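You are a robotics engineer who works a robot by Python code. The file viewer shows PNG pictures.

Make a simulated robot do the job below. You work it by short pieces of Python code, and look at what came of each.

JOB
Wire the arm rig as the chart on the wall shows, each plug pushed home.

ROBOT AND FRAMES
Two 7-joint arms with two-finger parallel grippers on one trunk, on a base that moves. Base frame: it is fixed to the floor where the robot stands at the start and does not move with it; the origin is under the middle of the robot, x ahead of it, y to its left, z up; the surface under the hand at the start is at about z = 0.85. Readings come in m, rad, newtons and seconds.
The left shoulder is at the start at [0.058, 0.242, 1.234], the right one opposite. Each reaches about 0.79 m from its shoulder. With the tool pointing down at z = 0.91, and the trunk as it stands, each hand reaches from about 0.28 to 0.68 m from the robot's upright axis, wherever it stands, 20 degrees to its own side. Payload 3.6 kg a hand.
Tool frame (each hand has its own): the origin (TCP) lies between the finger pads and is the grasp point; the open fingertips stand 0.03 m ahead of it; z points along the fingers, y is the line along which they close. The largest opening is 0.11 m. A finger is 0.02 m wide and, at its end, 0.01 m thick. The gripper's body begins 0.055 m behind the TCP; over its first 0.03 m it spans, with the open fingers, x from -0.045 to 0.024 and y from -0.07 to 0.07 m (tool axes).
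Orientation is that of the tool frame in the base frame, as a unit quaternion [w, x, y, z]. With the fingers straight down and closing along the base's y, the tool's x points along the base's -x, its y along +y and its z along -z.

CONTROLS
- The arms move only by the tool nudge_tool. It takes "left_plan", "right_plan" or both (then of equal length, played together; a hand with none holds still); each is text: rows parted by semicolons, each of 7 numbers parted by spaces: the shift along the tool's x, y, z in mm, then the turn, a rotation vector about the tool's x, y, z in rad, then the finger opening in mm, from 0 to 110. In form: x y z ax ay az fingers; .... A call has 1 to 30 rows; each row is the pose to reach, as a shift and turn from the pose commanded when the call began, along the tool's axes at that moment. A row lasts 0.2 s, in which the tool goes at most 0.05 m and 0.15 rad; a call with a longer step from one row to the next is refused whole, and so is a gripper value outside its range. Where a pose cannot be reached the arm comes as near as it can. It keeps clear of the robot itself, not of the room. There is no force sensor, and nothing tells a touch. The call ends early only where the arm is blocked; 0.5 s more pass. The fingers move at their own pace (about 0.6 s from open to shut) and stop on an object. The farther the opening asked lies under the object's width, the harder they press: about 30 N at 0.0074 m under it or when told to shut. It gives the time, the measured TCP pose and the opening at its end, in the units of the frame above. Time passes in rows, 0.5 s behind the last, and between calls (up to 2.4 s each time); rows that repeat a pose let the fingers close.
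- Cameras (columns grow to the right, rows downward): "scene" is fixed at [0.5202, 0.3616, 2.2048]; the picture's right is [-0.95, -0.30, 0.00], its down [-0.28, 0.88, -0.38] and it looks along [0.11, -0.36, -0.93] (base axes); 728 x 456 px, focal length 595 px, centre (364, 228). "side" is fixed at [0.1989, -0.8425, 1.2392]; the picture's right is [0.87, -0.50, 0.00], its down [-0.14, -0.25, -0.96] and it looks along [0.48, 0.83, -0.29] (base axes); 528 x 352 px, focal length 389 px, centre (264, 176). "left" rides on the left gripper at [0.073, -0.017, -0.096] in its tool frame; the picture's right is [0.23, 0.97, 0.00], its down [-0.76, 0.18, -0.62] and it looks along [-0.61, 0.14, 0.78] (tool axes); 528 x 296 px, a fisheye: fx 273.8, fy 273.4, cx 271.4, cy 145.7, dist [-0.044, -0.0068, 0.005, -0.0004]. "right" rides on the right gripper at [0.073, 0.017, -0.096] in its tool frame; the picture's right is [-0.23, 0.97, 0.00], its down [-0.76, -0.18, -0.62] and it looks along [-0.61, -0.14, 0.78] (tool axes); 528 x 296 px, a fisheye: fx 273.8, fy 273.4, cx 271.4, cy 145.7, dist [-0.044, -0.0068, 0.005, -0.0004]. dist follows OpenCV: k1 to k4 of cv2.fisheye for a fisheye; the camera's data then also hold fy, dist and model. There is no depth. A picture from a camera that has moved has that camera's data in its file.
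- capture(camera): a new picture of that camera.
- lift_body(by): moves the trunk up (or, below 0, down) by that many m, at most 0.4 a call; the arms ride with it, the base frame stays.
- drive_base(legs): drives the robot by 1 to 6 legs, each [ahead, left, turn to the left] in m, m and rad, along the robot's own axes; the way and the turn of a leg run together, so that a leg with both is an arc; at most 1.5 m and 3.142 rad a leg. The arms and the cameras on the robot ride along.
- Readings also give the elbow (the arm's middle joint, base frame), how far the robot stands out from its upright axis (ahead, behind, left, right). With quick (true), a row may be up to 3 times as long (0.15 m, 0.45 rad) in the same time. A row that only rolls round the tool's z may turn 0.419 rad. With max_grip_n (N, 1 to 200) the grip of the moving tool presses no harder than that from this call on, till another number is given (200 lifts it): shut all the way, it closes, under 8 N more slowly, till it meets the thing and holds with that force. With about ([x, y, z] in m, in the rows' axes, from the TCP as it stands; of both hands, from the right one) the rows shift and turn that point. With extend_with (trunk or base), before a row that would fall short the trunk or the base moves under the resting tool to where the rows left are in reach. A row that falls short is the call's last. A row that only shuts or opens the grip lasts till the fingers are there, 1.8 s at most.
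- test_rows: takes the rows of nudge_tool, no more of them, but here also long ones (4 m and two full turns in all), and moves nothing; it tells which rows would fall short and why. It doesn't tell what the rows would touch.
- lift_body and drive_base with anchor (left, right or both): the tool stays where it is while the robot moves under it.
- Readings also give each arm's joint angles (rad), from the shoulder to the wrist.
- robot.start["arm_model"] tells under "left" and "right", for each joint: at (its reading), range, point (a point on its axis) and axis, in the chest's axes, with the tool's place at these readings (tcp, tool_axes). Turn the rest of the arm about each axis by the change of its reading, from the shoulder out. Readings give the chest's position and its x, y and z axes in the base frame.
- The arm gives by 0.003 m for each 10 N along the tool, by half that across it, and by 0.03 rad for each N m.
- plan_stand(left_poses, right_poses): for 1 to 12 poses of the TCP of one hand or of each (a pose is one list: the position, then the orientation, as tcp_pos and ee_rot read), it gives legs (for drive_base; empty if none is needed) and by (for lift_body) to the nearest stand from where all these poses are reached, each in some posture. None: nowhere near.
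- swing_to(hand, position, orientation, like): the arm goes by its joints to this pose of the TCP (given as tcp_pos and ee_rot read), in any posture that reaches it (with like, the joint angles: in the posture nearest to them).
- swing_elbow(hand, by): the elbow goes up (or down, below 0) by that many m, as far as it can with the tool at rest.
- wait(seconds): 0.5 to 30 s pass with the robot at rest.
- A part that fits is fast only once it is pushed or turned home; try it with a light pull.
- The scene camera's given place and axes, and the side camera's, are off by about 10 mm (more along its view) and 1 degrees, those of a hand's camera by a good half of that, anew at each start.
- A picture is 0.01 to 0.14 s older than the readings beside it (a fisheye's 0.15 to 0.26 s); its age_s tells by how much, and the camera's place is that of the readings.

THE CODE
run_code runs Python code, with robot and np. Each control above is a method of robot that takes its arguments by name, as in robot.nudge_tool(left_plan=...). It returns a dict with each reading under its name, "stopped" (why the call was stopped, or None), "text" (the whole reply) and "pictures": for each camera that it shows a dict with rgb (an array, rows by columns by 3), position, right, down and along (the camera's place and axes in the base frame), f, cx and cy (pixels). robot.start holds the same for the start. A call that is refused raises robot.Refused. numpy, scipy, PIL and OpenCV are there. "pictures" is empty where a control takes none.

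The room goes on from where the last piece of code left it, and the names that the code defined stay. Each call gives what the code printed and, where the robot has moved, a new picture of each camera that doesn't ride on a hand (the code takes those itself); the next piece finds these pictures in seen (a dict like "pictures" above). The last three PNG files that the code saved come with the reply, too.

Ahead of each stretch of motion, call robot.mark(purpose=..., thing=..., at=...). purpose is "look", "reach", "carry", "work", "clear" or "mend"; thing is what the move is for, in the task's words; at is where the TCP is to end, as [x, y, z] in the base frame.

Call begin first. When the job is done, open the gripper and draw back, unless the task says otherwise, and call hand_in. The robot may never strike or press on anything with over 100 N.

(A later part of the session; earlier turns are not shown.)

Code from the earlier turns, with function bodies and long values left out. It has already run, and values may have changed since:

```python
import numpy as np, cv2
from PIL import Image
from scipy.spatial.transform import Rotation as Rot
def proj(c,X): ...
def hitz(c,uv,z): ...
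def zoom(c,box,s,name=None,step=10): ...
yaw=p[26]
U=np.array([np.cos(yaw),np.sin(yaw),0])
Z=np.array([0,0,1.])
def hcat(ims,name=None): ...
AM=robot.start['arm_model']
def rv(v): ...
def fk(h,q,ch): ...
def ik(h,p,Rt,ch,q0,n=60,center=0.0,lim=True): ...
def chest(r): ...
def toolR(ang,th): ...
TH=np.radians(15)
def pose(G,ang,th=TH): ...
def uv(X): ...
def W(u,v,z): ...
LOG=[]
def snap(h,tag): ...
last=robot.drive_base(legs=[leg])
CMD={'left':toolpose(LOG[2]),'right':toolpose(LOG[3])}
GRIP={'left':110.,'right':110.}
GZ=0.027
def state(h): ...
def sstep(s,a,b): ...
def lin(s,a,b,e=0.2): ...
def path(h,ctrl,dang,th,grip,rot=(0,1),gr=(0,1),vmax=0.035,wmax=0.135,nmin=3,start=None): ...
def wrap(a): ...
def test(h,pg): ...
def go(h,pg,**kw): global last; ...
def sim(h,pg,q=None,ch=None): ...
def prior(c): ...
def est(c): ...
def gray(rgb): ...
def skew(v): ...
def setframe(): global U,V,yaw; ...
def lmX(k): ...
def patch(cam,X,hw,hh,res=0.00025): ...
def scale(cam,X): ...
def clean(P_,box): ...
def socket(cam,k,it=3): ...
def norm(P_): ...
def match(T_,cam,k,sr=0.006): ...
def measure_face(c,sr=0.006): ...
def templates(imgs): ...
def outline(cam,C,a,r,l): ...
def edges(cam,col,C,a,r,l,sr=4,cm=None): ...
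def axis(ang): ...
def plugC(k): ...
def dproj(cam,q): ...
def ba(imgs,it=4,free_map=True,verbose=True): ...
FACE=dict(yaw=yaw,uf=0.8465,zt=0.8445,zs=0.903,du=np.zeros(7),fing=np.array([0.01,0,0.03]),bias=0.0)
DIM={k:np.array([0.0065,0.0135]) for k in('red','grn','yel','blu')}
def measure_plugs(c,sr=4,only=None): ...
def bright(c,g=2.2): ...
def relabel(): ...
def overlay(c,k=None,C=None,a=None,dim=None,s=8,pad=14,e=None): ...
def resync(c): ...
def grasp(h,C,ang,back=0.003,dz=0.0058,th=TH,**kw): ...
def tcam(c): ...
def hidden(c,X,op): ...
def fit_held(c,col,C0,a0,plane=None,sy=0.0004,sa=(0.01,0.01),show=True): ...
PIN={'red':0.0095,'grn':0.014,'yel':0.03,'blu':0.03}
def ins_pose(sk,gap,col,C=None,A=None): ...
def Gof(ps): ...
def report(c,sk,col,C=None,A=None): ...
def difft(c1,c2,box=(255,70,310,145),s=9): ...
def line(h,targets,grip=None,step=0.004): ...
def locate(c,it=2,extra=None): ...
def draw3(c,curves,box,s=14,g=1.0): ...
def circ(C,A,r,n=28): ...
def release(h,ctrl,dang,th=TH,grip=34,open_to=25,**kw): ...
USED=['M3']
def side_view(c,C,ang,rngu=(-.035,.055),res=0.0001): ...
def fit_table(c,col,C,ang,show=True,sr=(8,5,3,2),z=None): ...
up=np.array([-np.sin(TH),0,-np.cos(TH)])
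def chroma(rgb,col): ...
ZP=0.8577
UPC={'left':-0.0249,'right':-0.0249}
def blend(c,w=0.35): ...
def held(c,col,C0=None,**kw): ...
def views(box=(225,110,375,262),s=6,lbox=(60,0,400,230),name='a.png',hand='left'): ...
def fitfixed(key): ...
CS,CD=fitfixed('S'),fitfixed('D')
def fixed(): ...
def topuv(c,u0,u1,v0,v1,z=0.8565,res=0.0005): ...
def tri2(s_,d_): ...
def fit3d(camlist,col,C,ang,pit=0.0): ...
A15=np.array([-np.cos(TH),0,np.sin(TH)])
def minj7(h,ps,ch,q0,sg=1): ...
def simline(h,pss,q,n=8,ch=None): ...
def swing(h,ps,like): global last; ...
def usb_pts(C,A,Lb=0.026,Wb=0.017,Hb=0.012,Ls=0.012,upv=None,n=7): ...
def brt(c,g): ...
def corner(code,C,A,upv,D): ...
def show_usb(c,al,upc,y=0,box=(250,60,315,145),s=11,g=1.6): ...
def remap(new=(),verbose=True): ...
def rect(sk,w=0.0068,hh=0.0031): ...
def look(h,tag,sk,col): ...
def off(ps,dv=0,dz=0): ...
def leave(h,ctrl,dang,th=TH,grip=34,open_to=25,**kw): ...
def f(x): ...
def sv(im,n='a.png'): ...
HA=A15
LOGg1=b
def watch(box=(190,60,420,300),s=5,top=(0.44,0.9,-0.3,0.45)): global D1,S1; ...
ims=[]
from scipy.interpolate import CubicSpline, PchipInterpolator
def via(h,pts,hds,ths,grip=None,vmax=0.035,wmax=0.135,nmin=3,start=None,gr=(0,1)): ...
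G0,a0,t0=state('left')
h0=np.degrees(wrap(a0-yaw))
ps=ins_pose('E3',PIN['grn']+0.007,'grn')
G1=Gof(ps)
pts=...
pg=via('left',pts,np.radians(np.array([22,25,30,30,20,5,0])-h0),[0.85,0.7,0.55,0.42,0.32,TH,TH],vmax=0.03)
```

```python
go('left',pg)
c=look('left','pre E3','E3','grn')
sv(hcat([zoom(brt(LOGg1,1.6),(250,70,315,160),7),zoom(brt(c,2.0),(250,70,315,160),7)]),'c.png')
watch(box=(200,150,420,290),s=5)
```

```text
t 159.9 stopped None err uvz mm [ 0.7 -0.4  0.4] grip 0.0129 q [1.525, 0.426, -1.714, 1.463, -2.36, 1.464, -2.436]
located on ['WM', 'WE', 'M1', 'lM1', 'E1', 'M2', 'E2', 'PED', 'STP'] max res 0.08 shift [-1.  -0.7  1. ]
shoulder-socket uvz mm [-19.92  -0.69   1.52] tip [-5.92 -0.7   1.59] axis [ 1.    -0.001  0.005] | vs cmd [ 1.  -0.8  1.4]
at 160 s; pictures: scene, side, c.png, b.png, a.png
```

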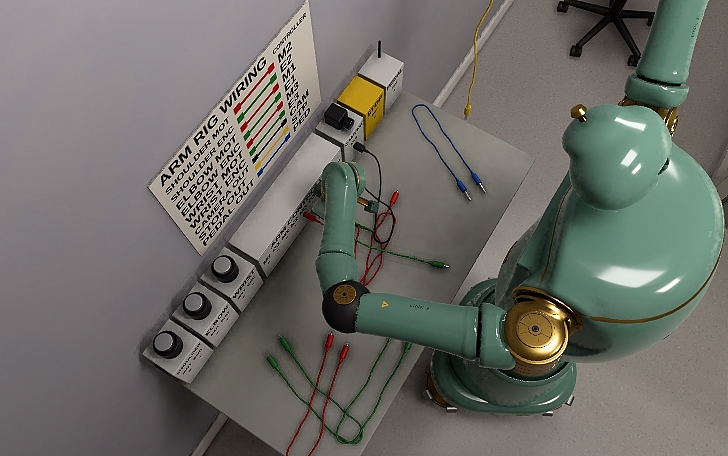

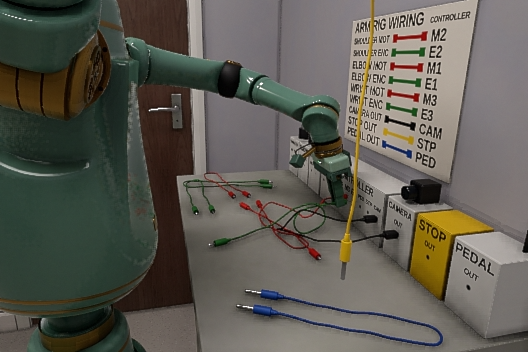

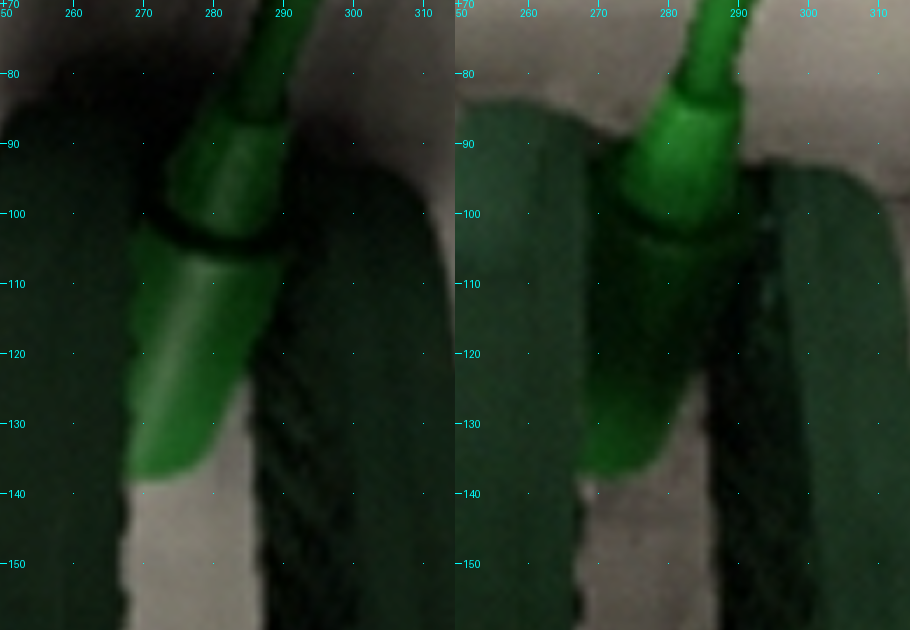

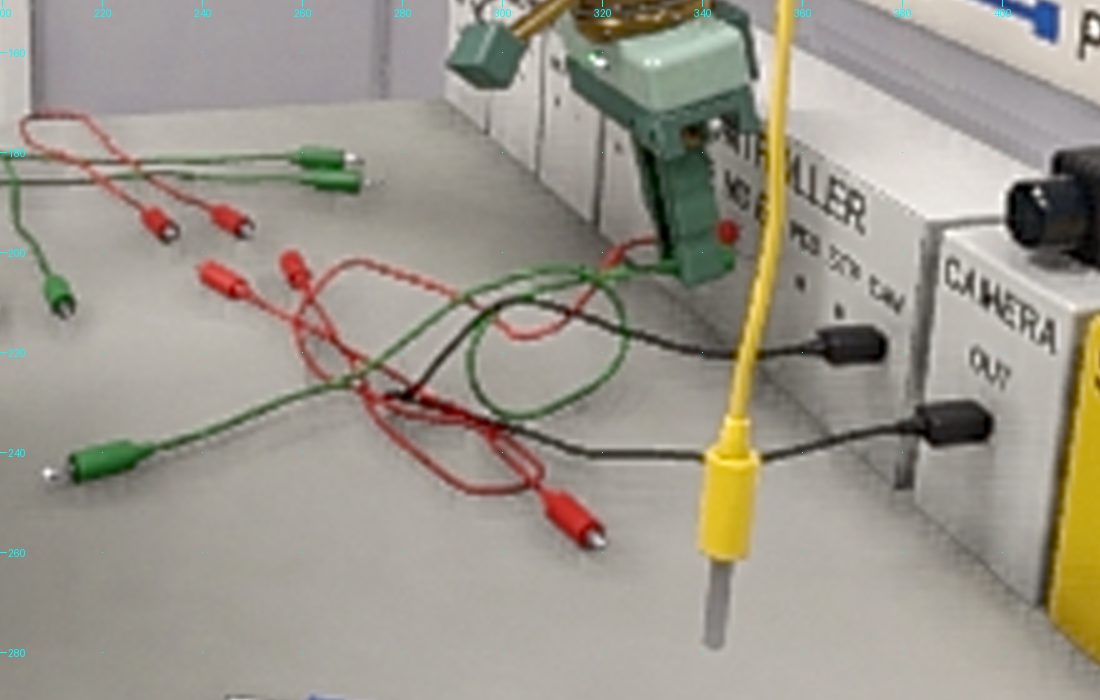

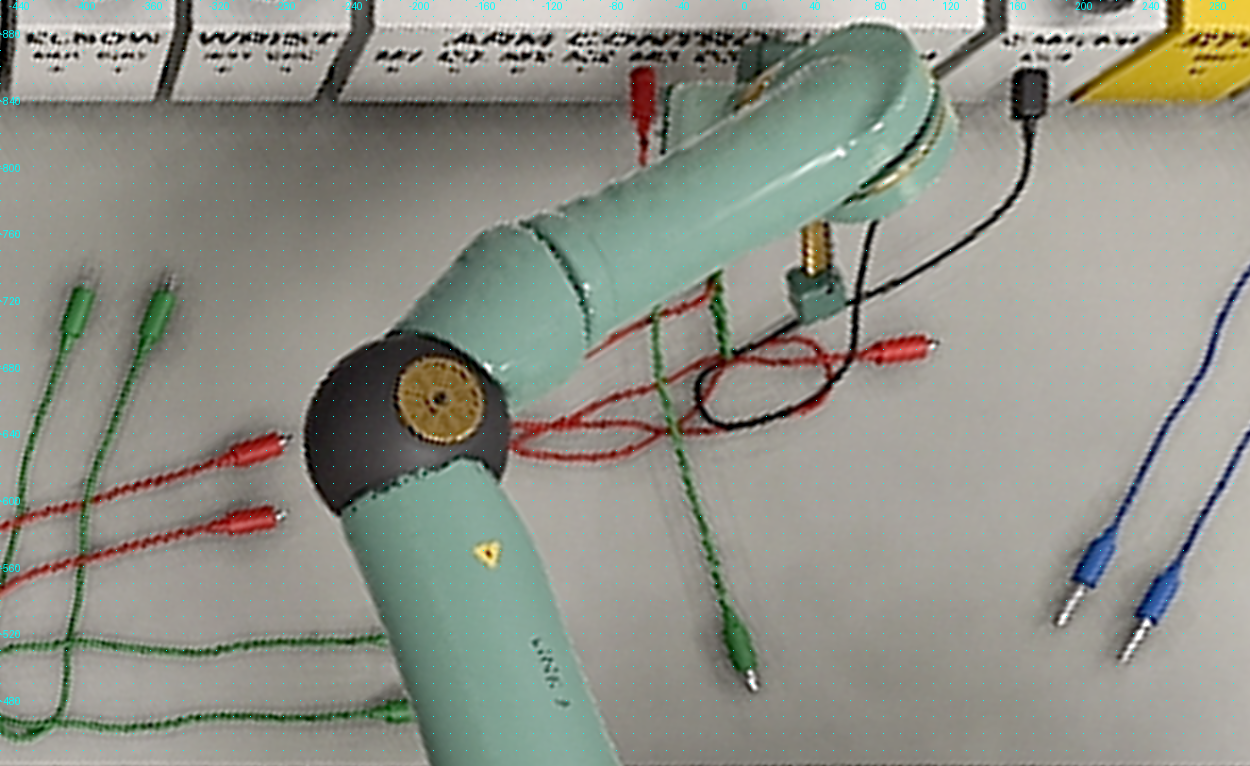

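```python
w_=[x for x in LOG if x['tag']=='watch'][-1]
def gam(c,g=1.0,p=0.6):
    d=dict(c); d['rgb']=(255*np.clip(c['rgb']/255*g,0,1)**p).astype(np.uint8); return d
bx=(262,72,302,146)
sv(hcat([zoom(gam(LOGg1,1.6),bx,11,step=5),zoom(gam(w_,1.6),bx,11,step=5),zoom(gam(c,2.0),bx,11,step=5)]),'a.png')
HC_,HA_,im=held(c,'grn',C0=A15*0.012+up*UPC['left']); sv(im,'b.png')
HC_,HA_,im=held(w_|{'T':prior(w_)},'grn',C0=A15*0.012+up*UPC['left'])
```

```text
held C [-4.92  0.08 27.07] yaw/pitch [ 0.009 -0.015] n 10 rms 0.35
along 11.75
held C [-5.79  0.29 27.32] yaw/pitch [-0.001 -0.004] n 16 rms 0.28
along 12.66
at 160 s; pictures: a.png, b.png
```

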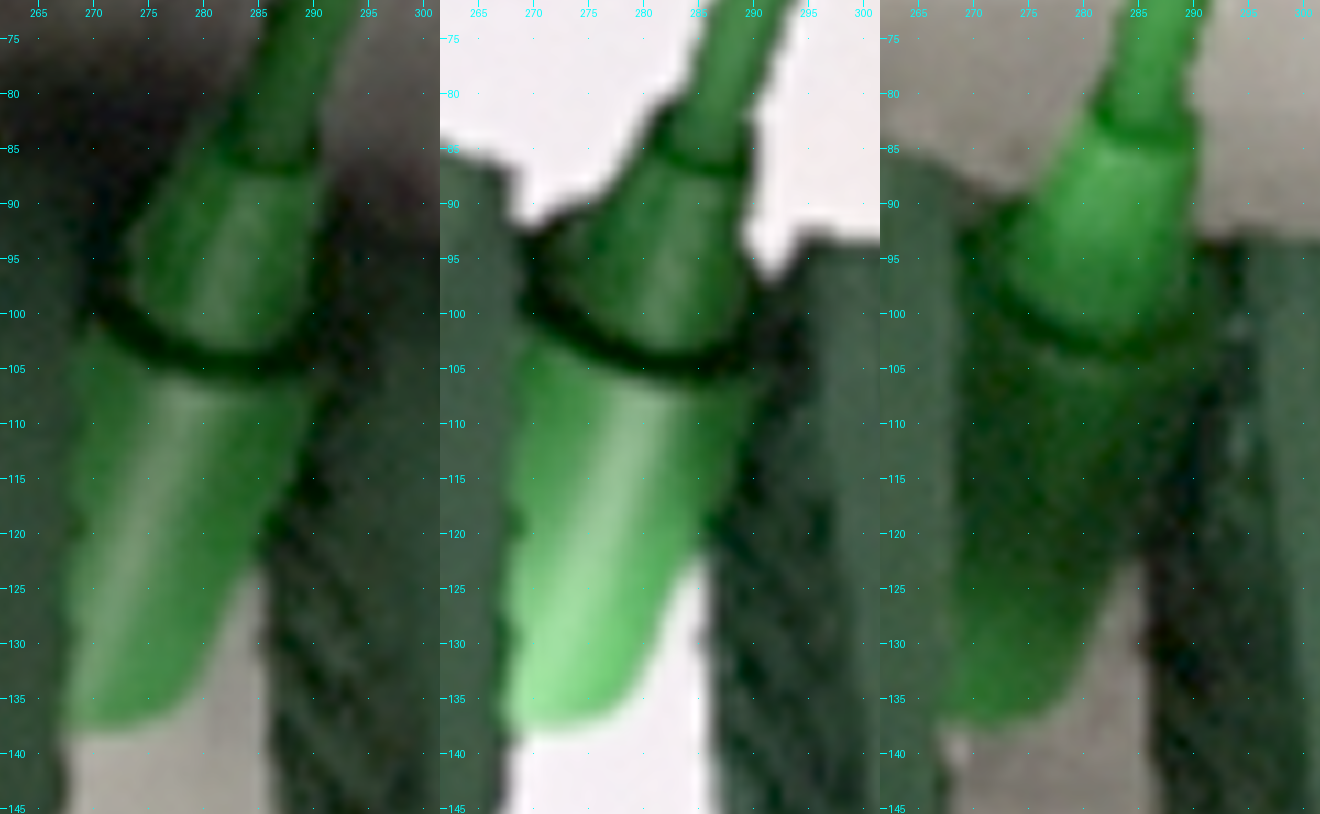

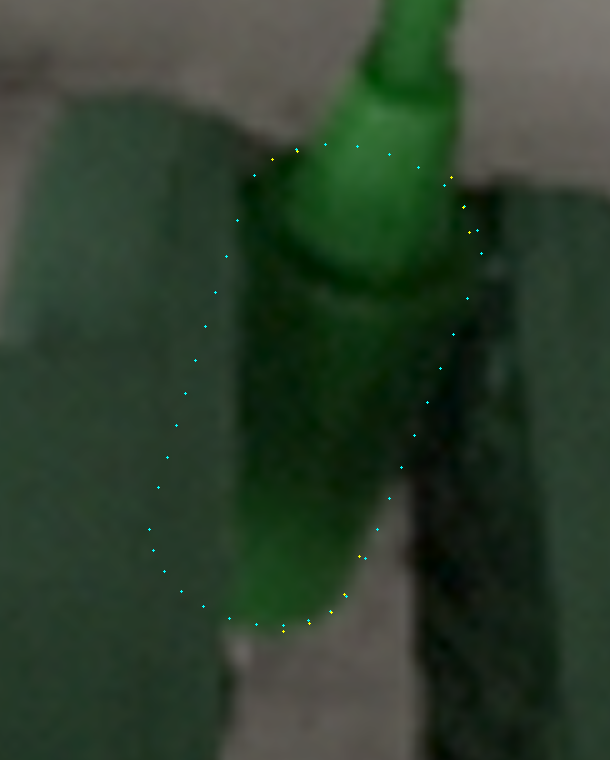

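```python
HC=A15*0.0124+up*UPC['left']
def start_in(h,c,sk,col,dv=0,dz=0,depth=0.005):
    robot.mark(purpose='work',thing=NAME[col]+' plug into '+sk,at=[float(x) for x in ins_pose(sk,0,col)[0]])
    resync(c); go(h,line(h,[off(ins_pose(sk,PIN[col]+0.0025,col),dv,dz),off(ins_pose(sk,PIN[col]-depth,col),dv,dz)],step=0.003))
    return look(h,'in '+sk,sk,col)
NAME={'red':'red lead','grn':'green lead','yel':'yellow lead','blu':'blue lead','blk':'black lead'}
c0=c; c=start_in('left',c,'E3','grn',dz=-0.0003)
sv(hcat([zoom(gam(c0,2.0),(255,72,310,160),9,step=5),zoom(gam(c,2.0),(255,72,310,160),9,step=5)]),'a.png')
```

```text
t 161.3 stopped None err uvz mm [-1.5 -1.  -0.6] grip 0.0128 q [1.524, 0.405, -1.707, 1.401, -2.334, 1.454, -2.475]
located on ['WM', 'WE', 'M1', 'lM1', 'E1', 'M2', 'E2', 'PED', 'STP', 'lCAM'] max res 0.10 shift [-0.9  0.7  0.1]
shoulder-socket uvz mm [-11.    -0.26  -0.55] tip [ 3.   -0.24 -0.61] axis [ 1.     0.002 -0.004] | vs cmd [-1.9 -0.3 -0.2]
at 161 s; pictures: scene, side, a.png
```

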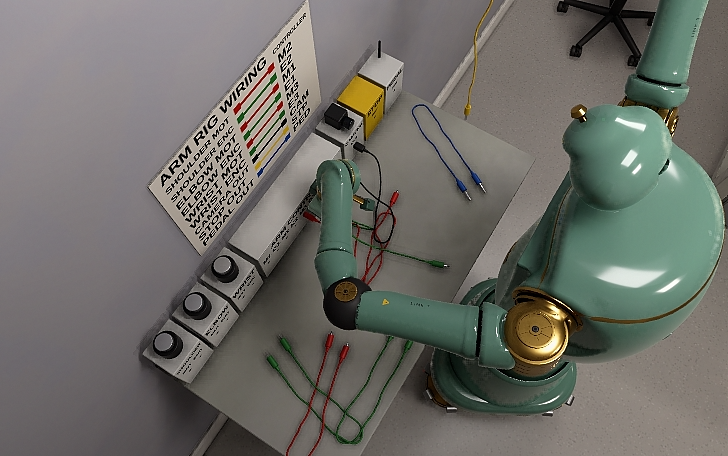

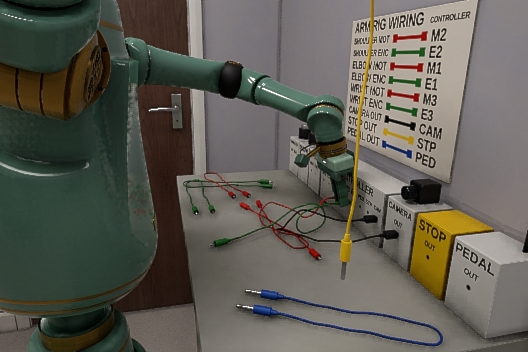

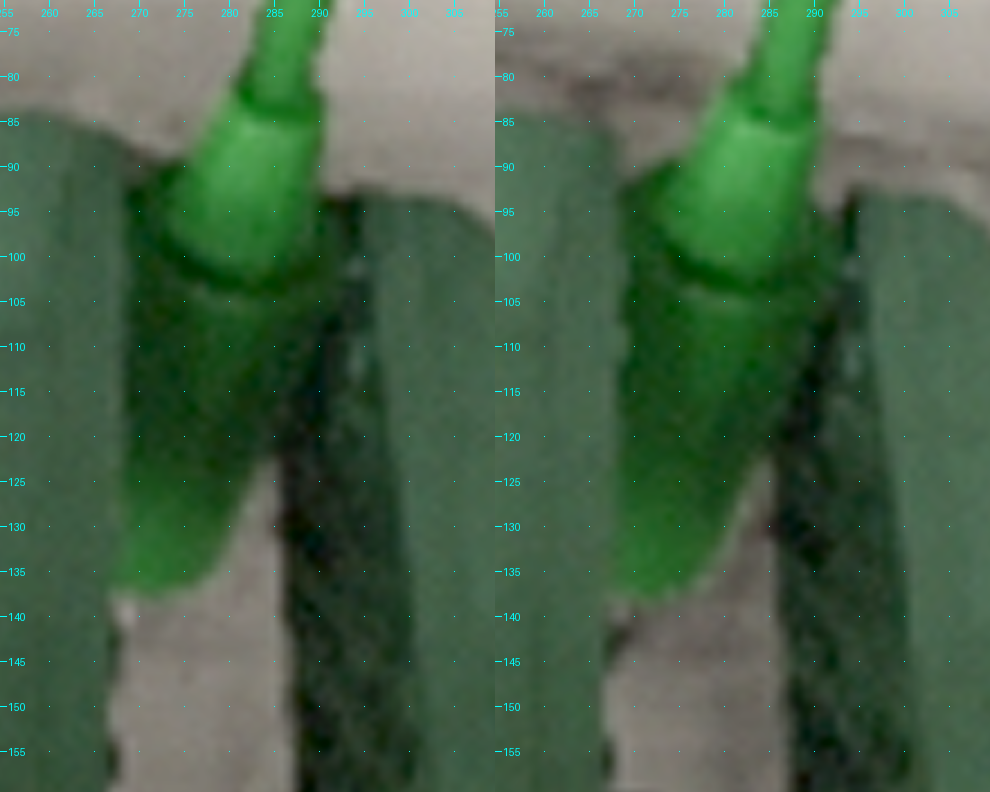

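```python
def sh_err(c,sk,col):
    pp,Rr=c['T']; return uv(pp+Rr@(HC+HA*DIM[col][1])-lmX(sk))*1e3
def press(h,sk,col,dv=0,dz=0,over=0.0060):
    go(h,line(h,[off(ins_pose(sk,-over,col),dv,dz)],step=0.003)); return look(h,'home '+sk,sk,col)
def pull(h,c,sk,col,by=0.0015):
    """take back the press and pull lightly"""
    lag=uv(CMD[h][0]-c['T'][0])[0]
    go(h,line(h,[(CMD[h][0]-U*(lag+by),CMD[h][1])],step=0.004)); return look(h,'pull '+sk,sk,col)
c1=press('left','E3','grn',dz=-0.0002)
sv(hcat([zoom(gam(c,2.0),(255,72,310,160),9,step=5),zoom(gam(c1,2.0),(255,72,310,160),9,step=5)]),'a.png')
```

```text
t 162.7 stopped None err uvz mm [-5.5 -1.5 -0.4] grip 0.0128 q [1.524, 0.375, -1.702, 1.323, -2.3, 1.447, -2.527]
located on ['WM', 'WE', 'M1', 'lM1', 'E1', 'lE1', 'M2', 'lM2', 'E2', 'lE2', 'PED', 'STP', 'lSTP', 'lCAM', 't6'] max res 0.42 shift [-0.2  0.4  0.2]
shoulder-socket uvz mm [-0.26 -0.11 -0.33] tip [13.74 -0.1  -0.5 ] axis [ 1.     0.001 -0.012] | vs cmd [-6.  -0.1  0.2]
at 163 s; pictures: scene, side, a.png
```

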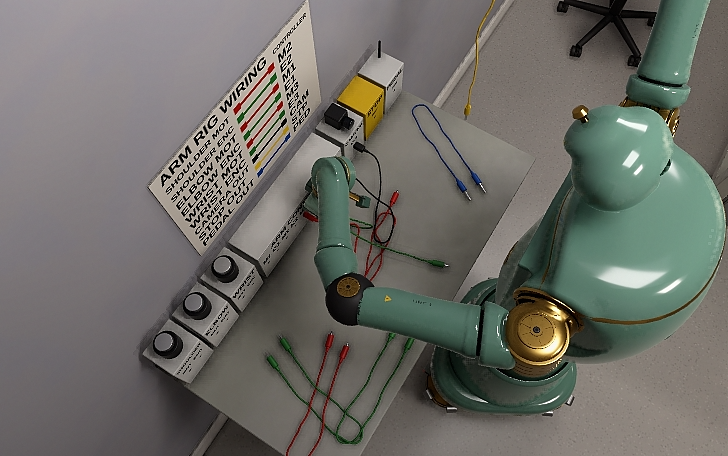

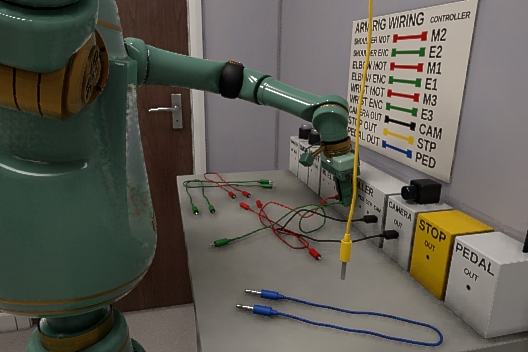

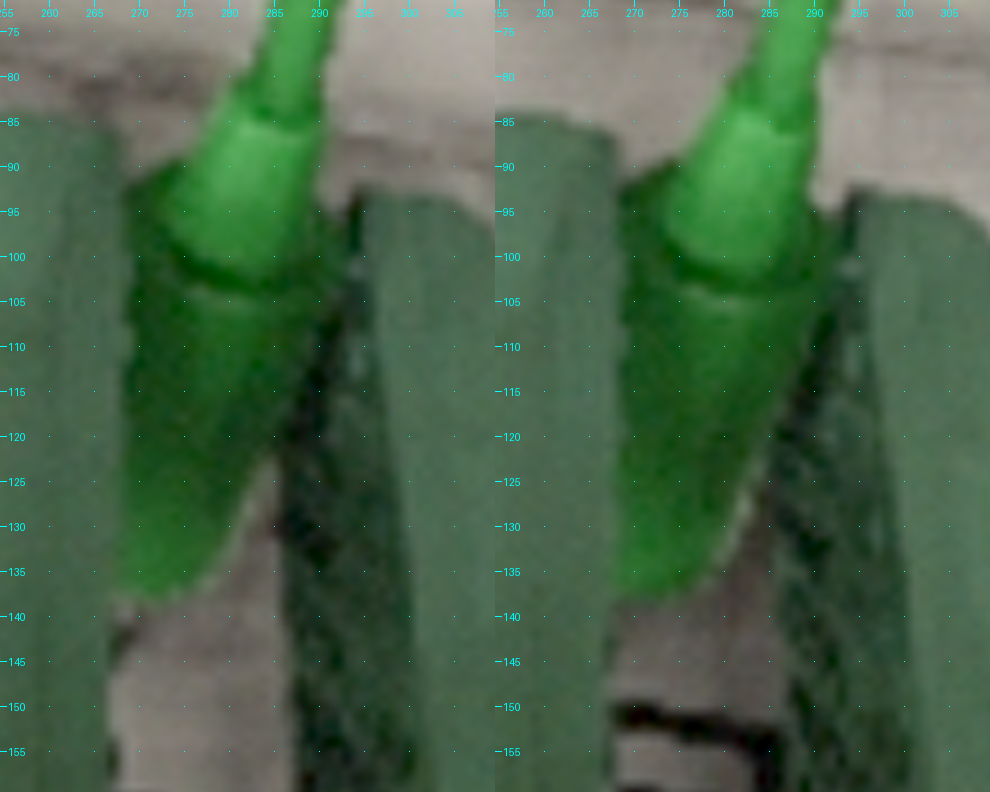

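```python
c2=pull('left',c1,'E3','grn')
for i in (5,7,22,26,28,32): print(LOG[i]['tag'],LOG[i]['q'].round(2), np.degrees(wrap(np.arctan2(-LOG[i]['Rt'][1,0],-LOG[i]['Rt'][0,0])-yaw)).round(0), uv(LOG[i]['tcp']).round(2))
print([ (j['range']) for j in AM['left']['joints']] if 'joints' in AM['left'] else AM['left'].keys())
```

```text
t 163.4 stopped None err uvz mm [ 1.6 -1.6 -0.9] grip 0.0128 q [1.525, 0.389, -1.705, 1.36, -2.321, 1.442, -2.499]
located on ['WM', 'WE', 'M1', 'lM1', 'E1', 'lE1', 'M2', 'lM2', 'E2', 'lE2', 'PED', 'STP', 'lSTP', 'lCAM', 't6'] max res 0.34 shift [-0.1  1.4  0.4]
shoulder-socket uvz mm [-0.1  -0.1  -0.33] tip [13.9  -0.09 -0.3 ] axis [1.    0.001 0.002] | vs cmd [ 1.3 -0.1 -0.2]
hover redC2 [ 1.32  0.08 -1.47  1.16  1.84 -1.54 -0.28] -102.0 [ 0.73 -0.12  0.91]
pre M3 [ 1.44  0.51 -1.58  1.46  1.59 -1.52  1.46] -0.0 [0.8  0.08 0.93]
hover redC1 [ 1.31 -0.   -1.48  1.28  1.51 -1.83 -1.11] -170.0 [ 0.74 -0.12  0.92]
hover k1 [ 1.64  0.67 -1.97  1.45 -2.28  1.72 -1.1 ] 99.0 [0.74 0.24 0.92]
pre CAMERA [ 1.61 -0.14 -1.91  1.02 -2.18  1.33 -2.22] 0.0 [ 0.8  -0.14  0.94]
hover k2 [ 1.66  0.7  -1.98  1.66 -2.33  1.76 -0.99] 96.0 [0.71 0.22 0.92]
dict_keys(['at', 'range', 'point', 'axis', 'slides', 'tcp', 'tool_axes'])
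at 163 s; pictures: scene, side
```

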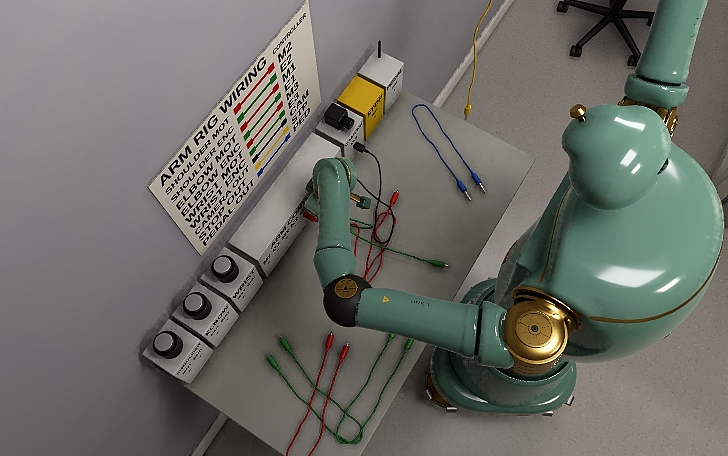

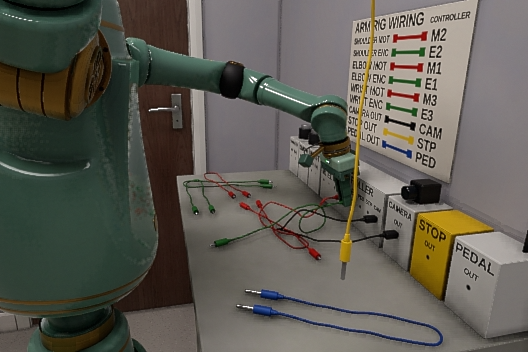

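```python
USED.append('E3')
S1,D1=fixed()
Cg=hitz(S1,(437,263.5),ZP); print(uv(Cg)); angg=yaw+np.radians(-158)
Cg,angg,im=fit_table(dict(S1,T=None),'grn',Cg,angg,z=ZP,sr=(3,2)) if False else (Cg,angg,None)
sv(topuv(S1,0.46,0.58,-0.06,0.06,res=0.0002),'a.png')
pg=leave('left',[W(0.72,0.045,1.07),W(0.64,0.04,1.09)],0,TH,34)
print(len(pg[0])); qa=sim('left',pg); test('left',pg)
ch=chest(last)
tg=pose(W(0.525,0.01,1.02),angg,TH)
qb,e,el=ik('left',*tg,ch,[1.4,0.6,-1.4,2.1,2.1,-1.8,-1.6],center=0.2); print(qb.round(2),e)
for s_ in np.linspace(0,1,11):
    x,Rm,A_,Pn=fk('left',qa+(qb-qa)*s_,ch); print(uv(x+Rm[:,2]*0.03).round(2),uv(x+Rm@[0.073,-0.017,-0.096]).round(2))
```

```text
[0.5128 0.0061 0.8577]
12
sim end q [ 1.91  0.62 -1.58  2.19 -2.21  1.9  -2.18] min margin 0.33 err 0.0000 elbow [0.55 0.33 1.29]
12 rows: every row is in reach
[ 1.7   0.59 -1.6   2.22  2.34 -1.72 -0.62] 3.4688824467270893e-16
[0.64 0.04 1.09] [0.54 0.02 1.19]
[ 0.57 -0.02  1.08] [ 0.51 -0.    1.21]
[ 0.51 -0.08  1.11] [ 0.49 -0.03  1.25]
[ 0.48 -0.13  1.17] [ 0.5  -0.05  1.3 ]
[ 0.5  -0.16  1.23] [ 0.54 -0.06  1.33]
[ 0.56 -0.18  1.26] [ 0.6  -0.06  1.33]
[ 0.62 -0.18  1.23] [ 0.65 -0.05  1.3 ]
[ 0.66 -0.16  1.17] [ 0.68 -0.03  1.24]
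[ 0.65 -0.11  1.09] [ 0.68 -0.    1.18]
[ 0.59 -0.05  1.03] [0.65 0.03 1.14]
[0.52 0.01 1.02] [0.61 0.06 1.12]
at 163 s; pictures: scene, side, a.png
```

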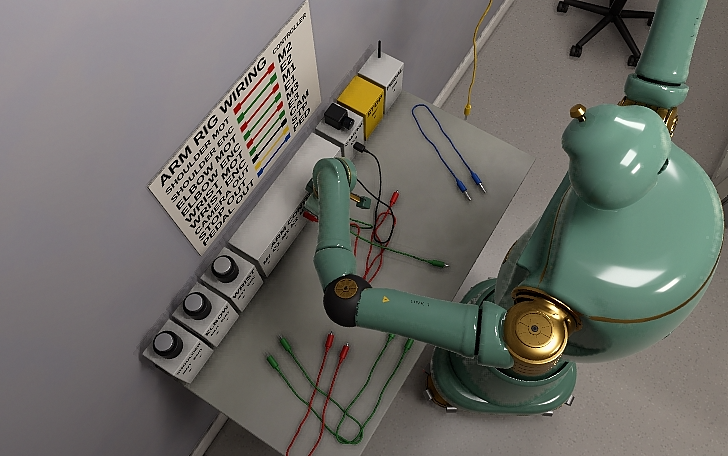

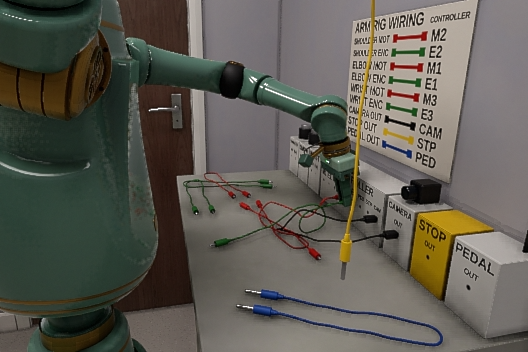

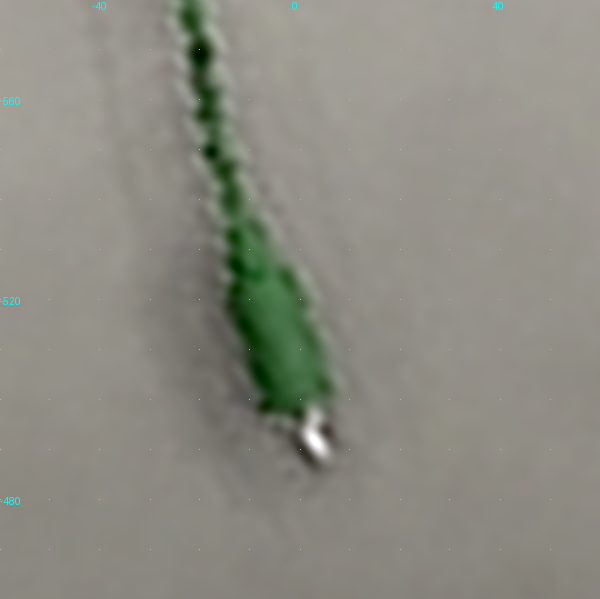

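```python
Cg=W(0.511,0.0035,ZP); angg=yaw+np.radians(-160)
robot.mark(purpose='clear',thing='green lead plug at E3',at=[float(x) for x in pg[0][-1][0]])
go('left',pg)
robot.mark(purpose='reach',thing='green lead plug for WRIST ENC',at=[float(x) for x in Cg])
swing('left',pose(W(0.525,0.01,1.01),angg,TH),qb)
c=snap('left','way g2'); c['used']=list(USED); blend(c)
sv(Image.fromarray(brt(c,1.3)['rgb']).resize((1056,592),Image.BICUBIC),'c.png')
Cg,angg,im=fit_table(c,'grn',Cg,angg,z=ZP); sv(im,'a.png')
```

```text
t 166.6 stopped None err uvz mm [ 0.1 -0.8 -0.9] grip 0.0336 q [1.88, 0.613, -1.567, 2.182, -2.239, 1.913, -2.196]
swing 172.0 None [-0.1  0.8 -0.5] [1.681, 0.581, -1.618, 2.213, 2.314, -1.719, -0.658]
plug uv [0.5122 0.0049 0.8577] heading -160.4 moved [1.2 1.4 0. ] n 29 rms 0.18
at 172 s; pictures: scene, side, c.png, a.png
```

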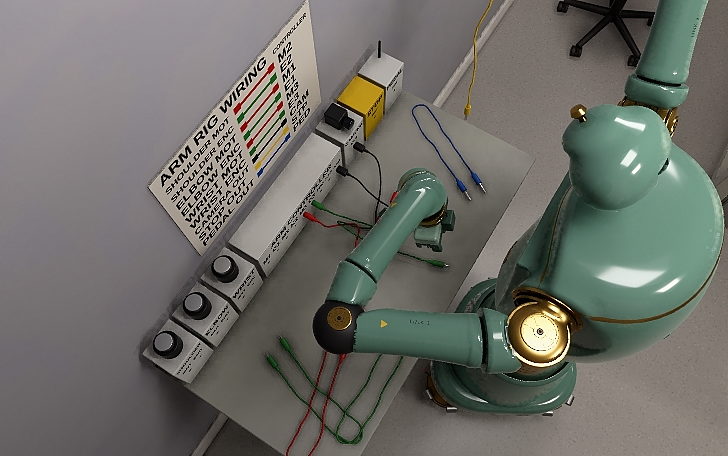

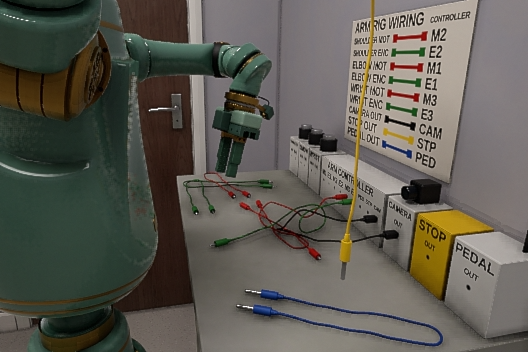

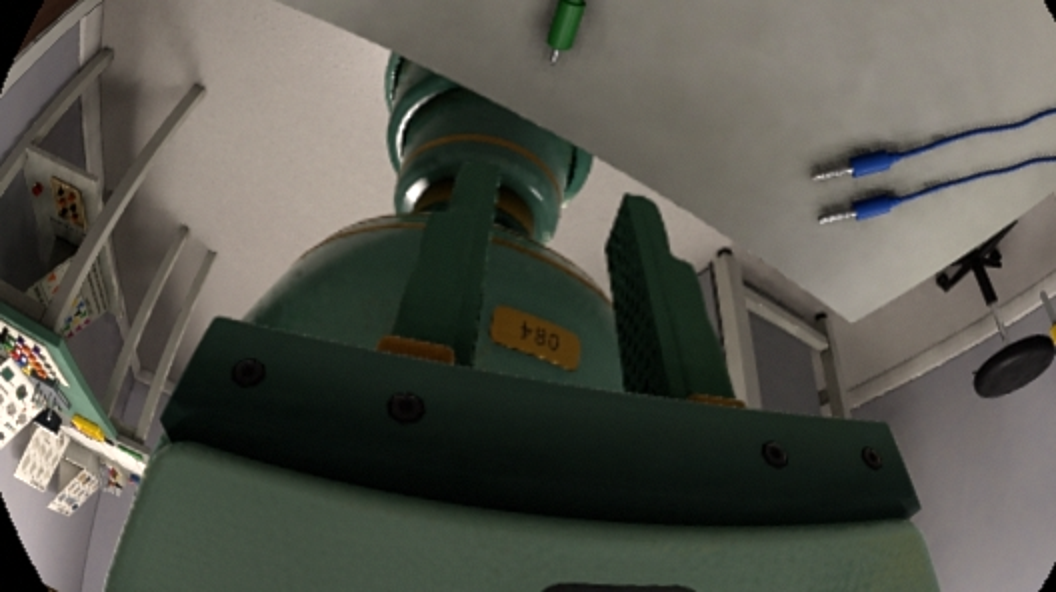

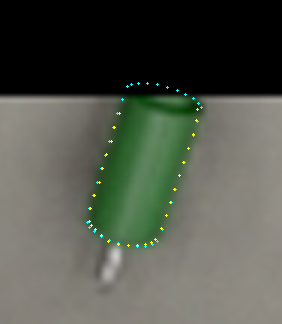

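```python
def pick(h,C,ang,back=0.003,dz=0.0047,th=TH,dang=None,vmax=0.028):
    G0,a0,t0=state(h); G=np.array([C[0],C[1],FACE['zt']+dz])-axis(ang)*back
    dang=wrap(ang-a0) if dang is None else dang
    print('shift',(uv(G-G0)*1e3).round(1),'turn %.1f'%np.degrees(dang))
    ps,gs=path(h,[G+Z*(G0[2]-G[2])*0.7,G+Z*(G0[2]-G[2])*0.3,G+Z*0.004],dang,th,GRIP[h],rot=(0,0.6),vmax=vmax,nmin=4)
    pe=pose(G,ang,th); go(h,(ps+[pe,pe],gs+[gs[-1],0]))
resync(c); pick('left',Cg,angg)
b=snap('left','grip g2'); b['used']=list(USED); blend(b); print(b['tcp'][2],prior(b)[0][2])
def seat(b,col,al=None):
    best=None
    for al0 in ([0.008,0.0105,0.013] if al is None else [al]):
        import io,contextlib
        with contextlib.redirect_stdout(io.StringIO()) as s_: r=held(b,col,C0=A15*al0+up*UPC[b['hand']])
        print(al0,s_.getvalue().replace('\n',' '))
    return r
HC_,HA_,im=seat(b,'grn')
sv(hcat([zoom(gam(LOG[6],1.6),(255,72,310,150),8,step=5),zoom(gam(LOGg1,1.6),(255,72,310,150),8,step=5),zoom(gam(b,1.6),(255,72,310,150),8,step=5)]),'b.png')
```

```text
shift [  -9.6   -4.5 -155.4] turn -0.4
t 174.7 stopped None err uvz mm [ 1.7 -1.4  2.2] grip 0.0128 q [1.302, 0.538, -1.749, 2.068, 1.82, -1.583, -0.778]
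0.883 0.8825897628722579
0.008 held C [-5.75  0.29 27.31] yaw/pitch [-0.001 -0.003] n 11 rms 0.32 along 12.62 
0.0105 held C [-5.75  0.32 27.31] yaw/pitch [ 0.001 -0.007] n 12 rms 0.21 along 12.63 
0.013 held C [-5.74  0.32 27.3 ] yaw/pitch [ 0.001 -0.007] n 12 rms 0.20 along 12.61
at 175 s; pictures: scene, side, b.png
```

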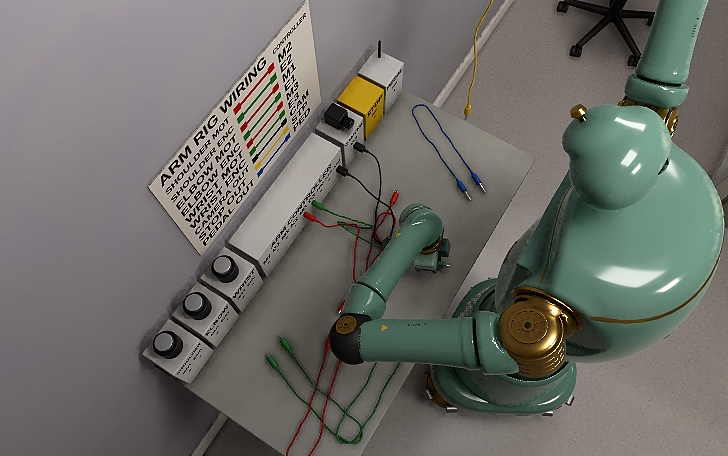

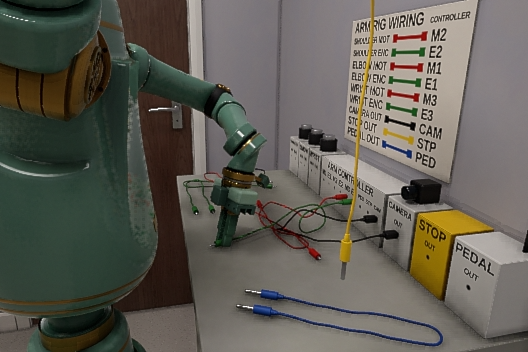

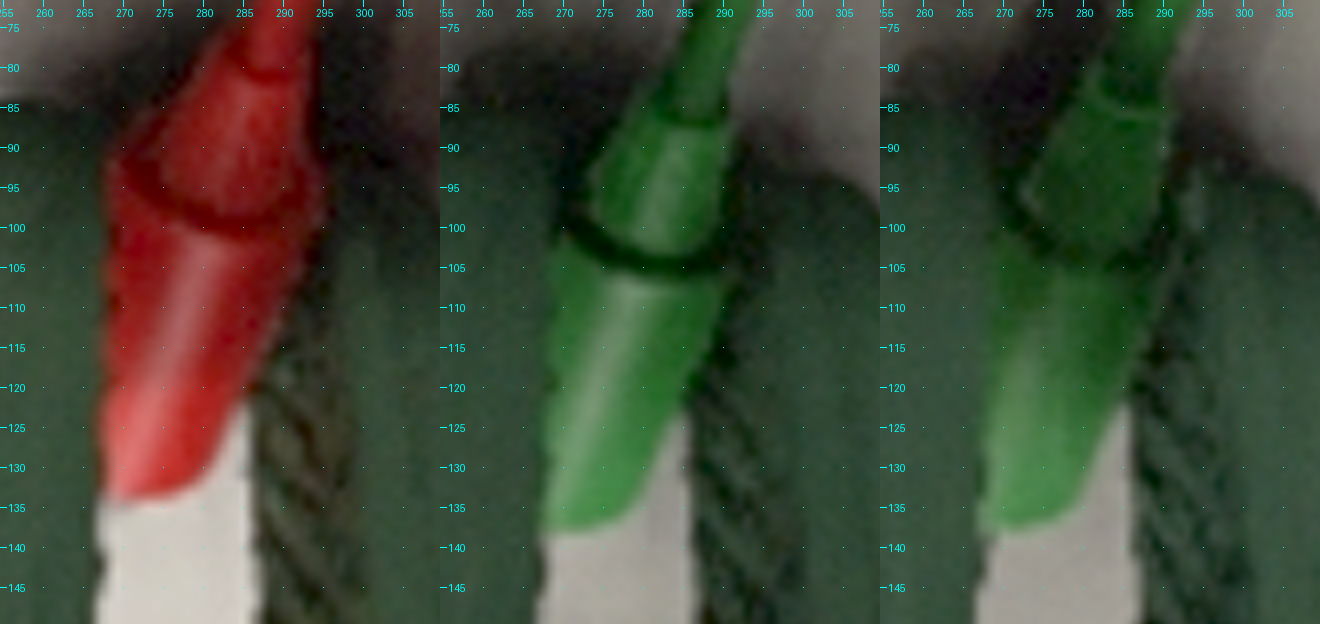

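```python
HA=A15; HC=A15*0.0126+up*UPC['left']; LOGg2=b
G0,a0,t0=state('left'); dh=wrap(yaw-a0); print(np.degrees(dh))
ps=ins_pose('WE',PIN['grn']+0.007,'grn'); G1=Gof(ps); print(uv(G1))
pg=via('left',[W(0.53,0.015,0.94),W(0.62,0.09,1.05),W(0.72,0.22,1.05),W(0.772,0.282,0.965),G1],dh*np.array([0.08,0.45,0.85,1,1]),[TH]*5,vmax=0.035)
print(len(pg[0])); sim('left',pg); test('left',pg)
robot.mark(purpose='carry',thing='green lead plug to WRIST ENC',at=[float(x) for x in ps[0]])
go('left',pg)
c=look('left','pre WE','WE','grn')
sv(Image.fromarray(brt(c,1.5)['rgb']).resize((1056,592),Image.BICUBIC),'c.png')
watch(box=(200,130,420,290),s=5)
```

```text
160.39307114590915
[0.8    0.2878 0.9086]
27
sim end q [ 1.63  0.93 -1.87  1.48  1.74 -1.19  0.95] min margin 0.29 err 0.0000 elbow [0.5  0.41 1.21]
27 rows: every row is in reach
t 180.5 stopped None err uvz mm [0.9 0.4 2.2] grip 0.0127 q [1.625, 0.937, -1.852, 1.485, 1.731, -1.203, 0.951]
located on ['SM', 'SE', 'EM', 'EE', 'M1', 'E1', 'M2', 'lM2', 'E2', 'lE2', 't4', 't5'] max res 0.25 shift [-2.1  0.9  0.4]
shoulder-socket uvz mm [-22.18   2.19   3.12] tip [-8.18  2.19  3.19] axis [ 1.    -0.     0.005] | vs cmd [-1.3  2.1  3. ]
at 181 s; pictures: scene, side, c.png, b.png, a.png
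```

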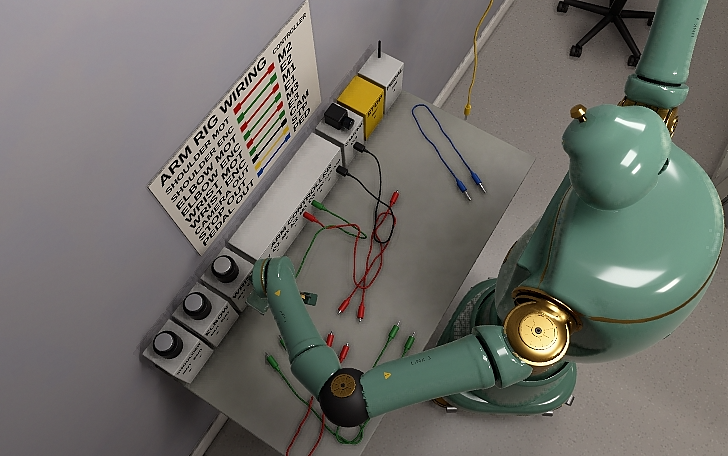

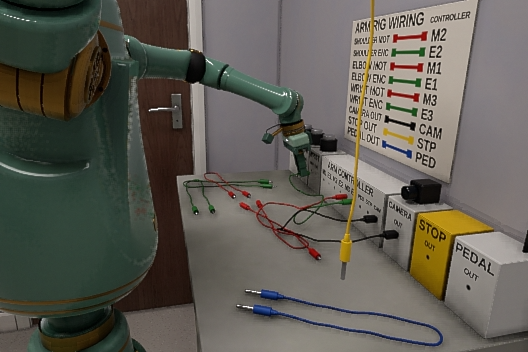

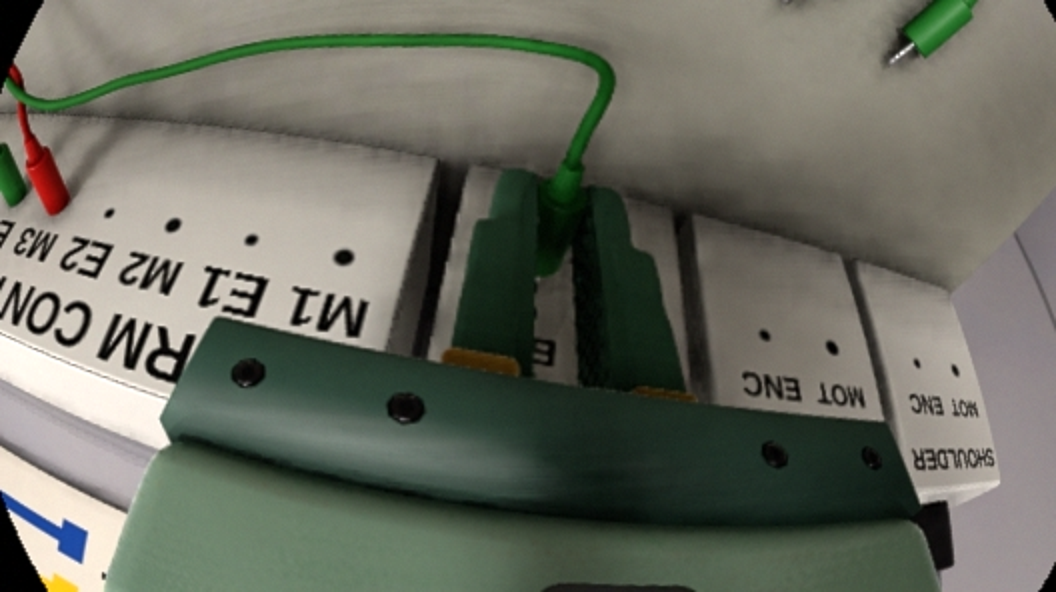

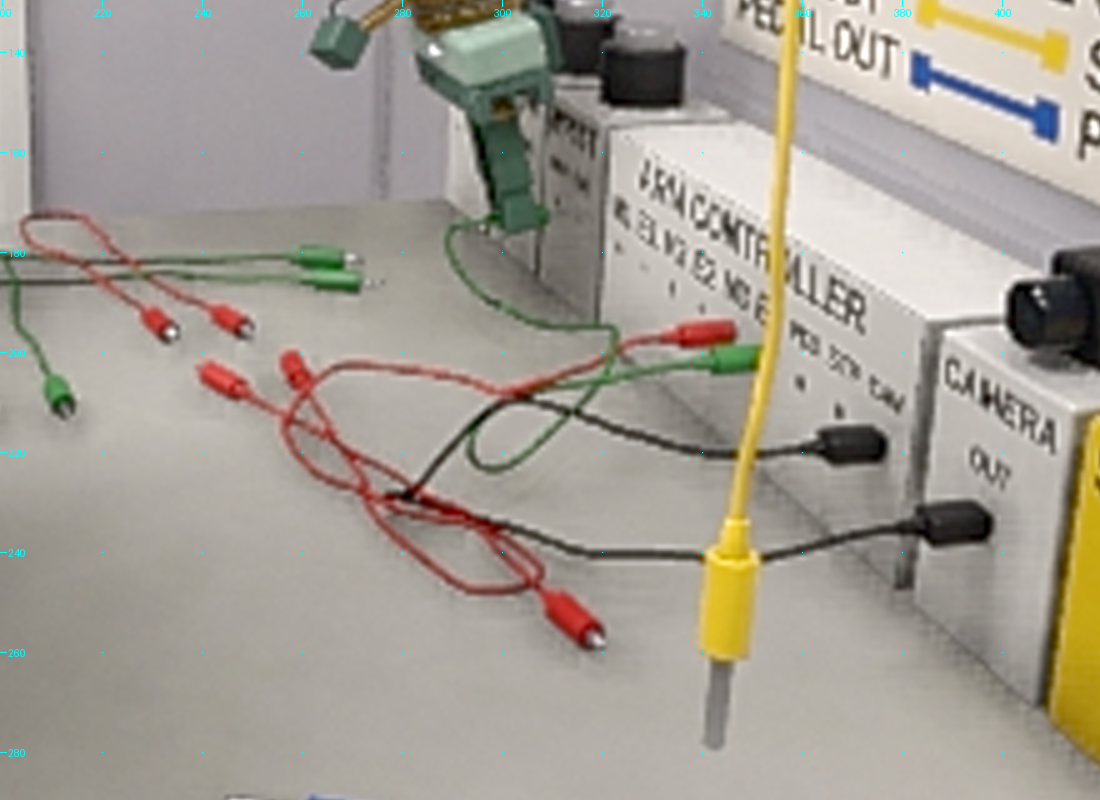

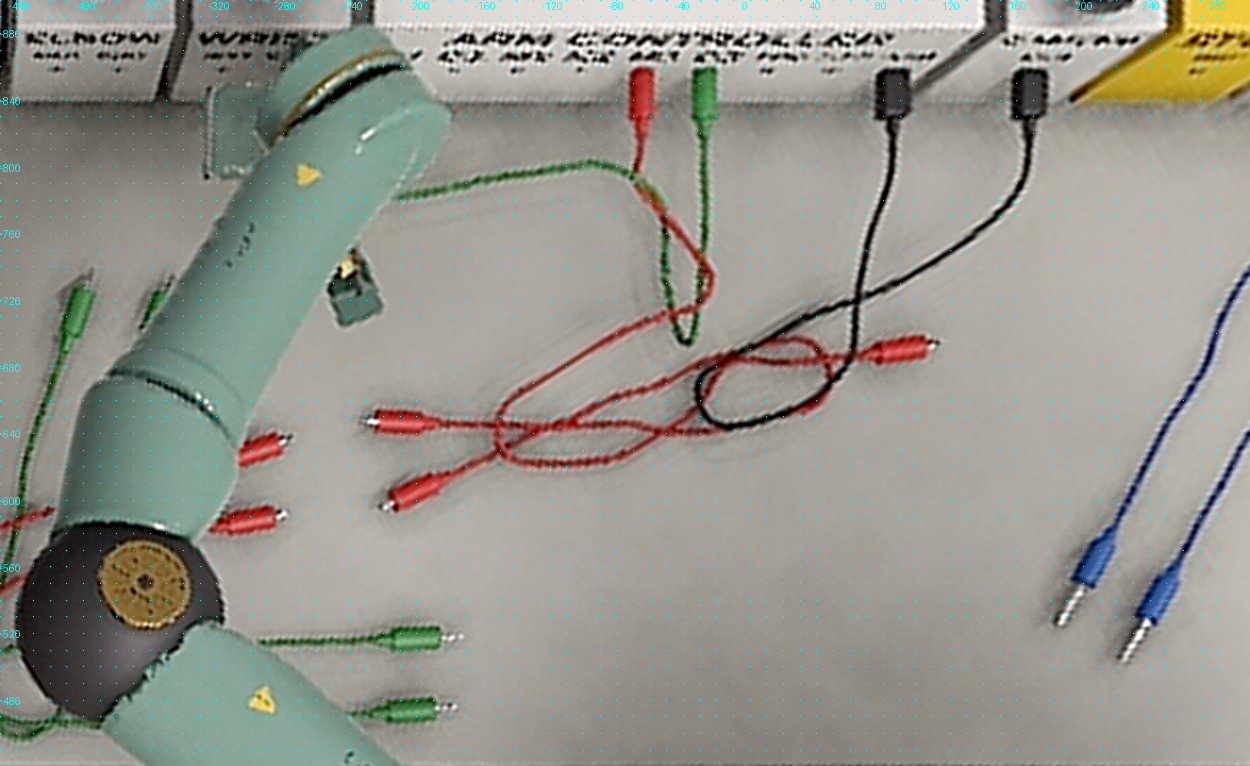

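```python
remap([c]); report(c,'WE','grn')
c0=c; c=start_in('left',c,'WE','grn',dz=-0.0001)
sv(hcat([zoom(gam(c0,2.0),(255,72,310,160),9,step=5),zoom(gam(c,2.0),(255,72,310,160),9,step=5)]),'a.png')
```

```text
uf 0.8398 zs 0.9098 yaw -15.050 du [ 0.16  0.05  0.12 -0.   -0.1   0.    0.08] {'SM': 516.9, 'SE': 480.5, 'EM': 420.0, 'EE': 383.8, 'WM': 323.6, 'WE': 287.5, 'M1': 226.3, 'E1': 190.2, 'M2': 154.1, 'E2': 118.0, 'M3': 82.2, 'E3': 46.0, 'PED': 10.0, 'STP': -26.0, 'CAM': -62.0, 'CAMERA': -141.0, 'STOP': -237.1, 'PEDAL': -333.3}
{}
shoulder-socket uvz mm [-21.79   2.2    2.87] tip [-7.79  2.2   2.94] axis [ 1.    -0.001  0.005] | vs cmd [-0.8  1.8  2.8]
t 182.7 stopped None err uvz mm [ 0.5 -1.1 -1.1] grip 0.0127 q [1.611, 0.892, -1.841, 1.412, 1.758, -1.206, 0.925]
located on ['SM', 'SE', 'EM', 'EE', 'M1', 'E1', 'M2', 'lM2', 'E2', 'lE2', 't5'] max res 0.19 shift [-2.6  0.3  0.7]
shoulder-socket uvz mm [-11.47  -0.18  -0.65] tip [ 2.53 -0.09 -0.68] axis [ 1.     0.006 -0.002] | vs cmd [-2.4 -0.4 -0.5]
at 183 s; pictures: scene, side, a.png
```

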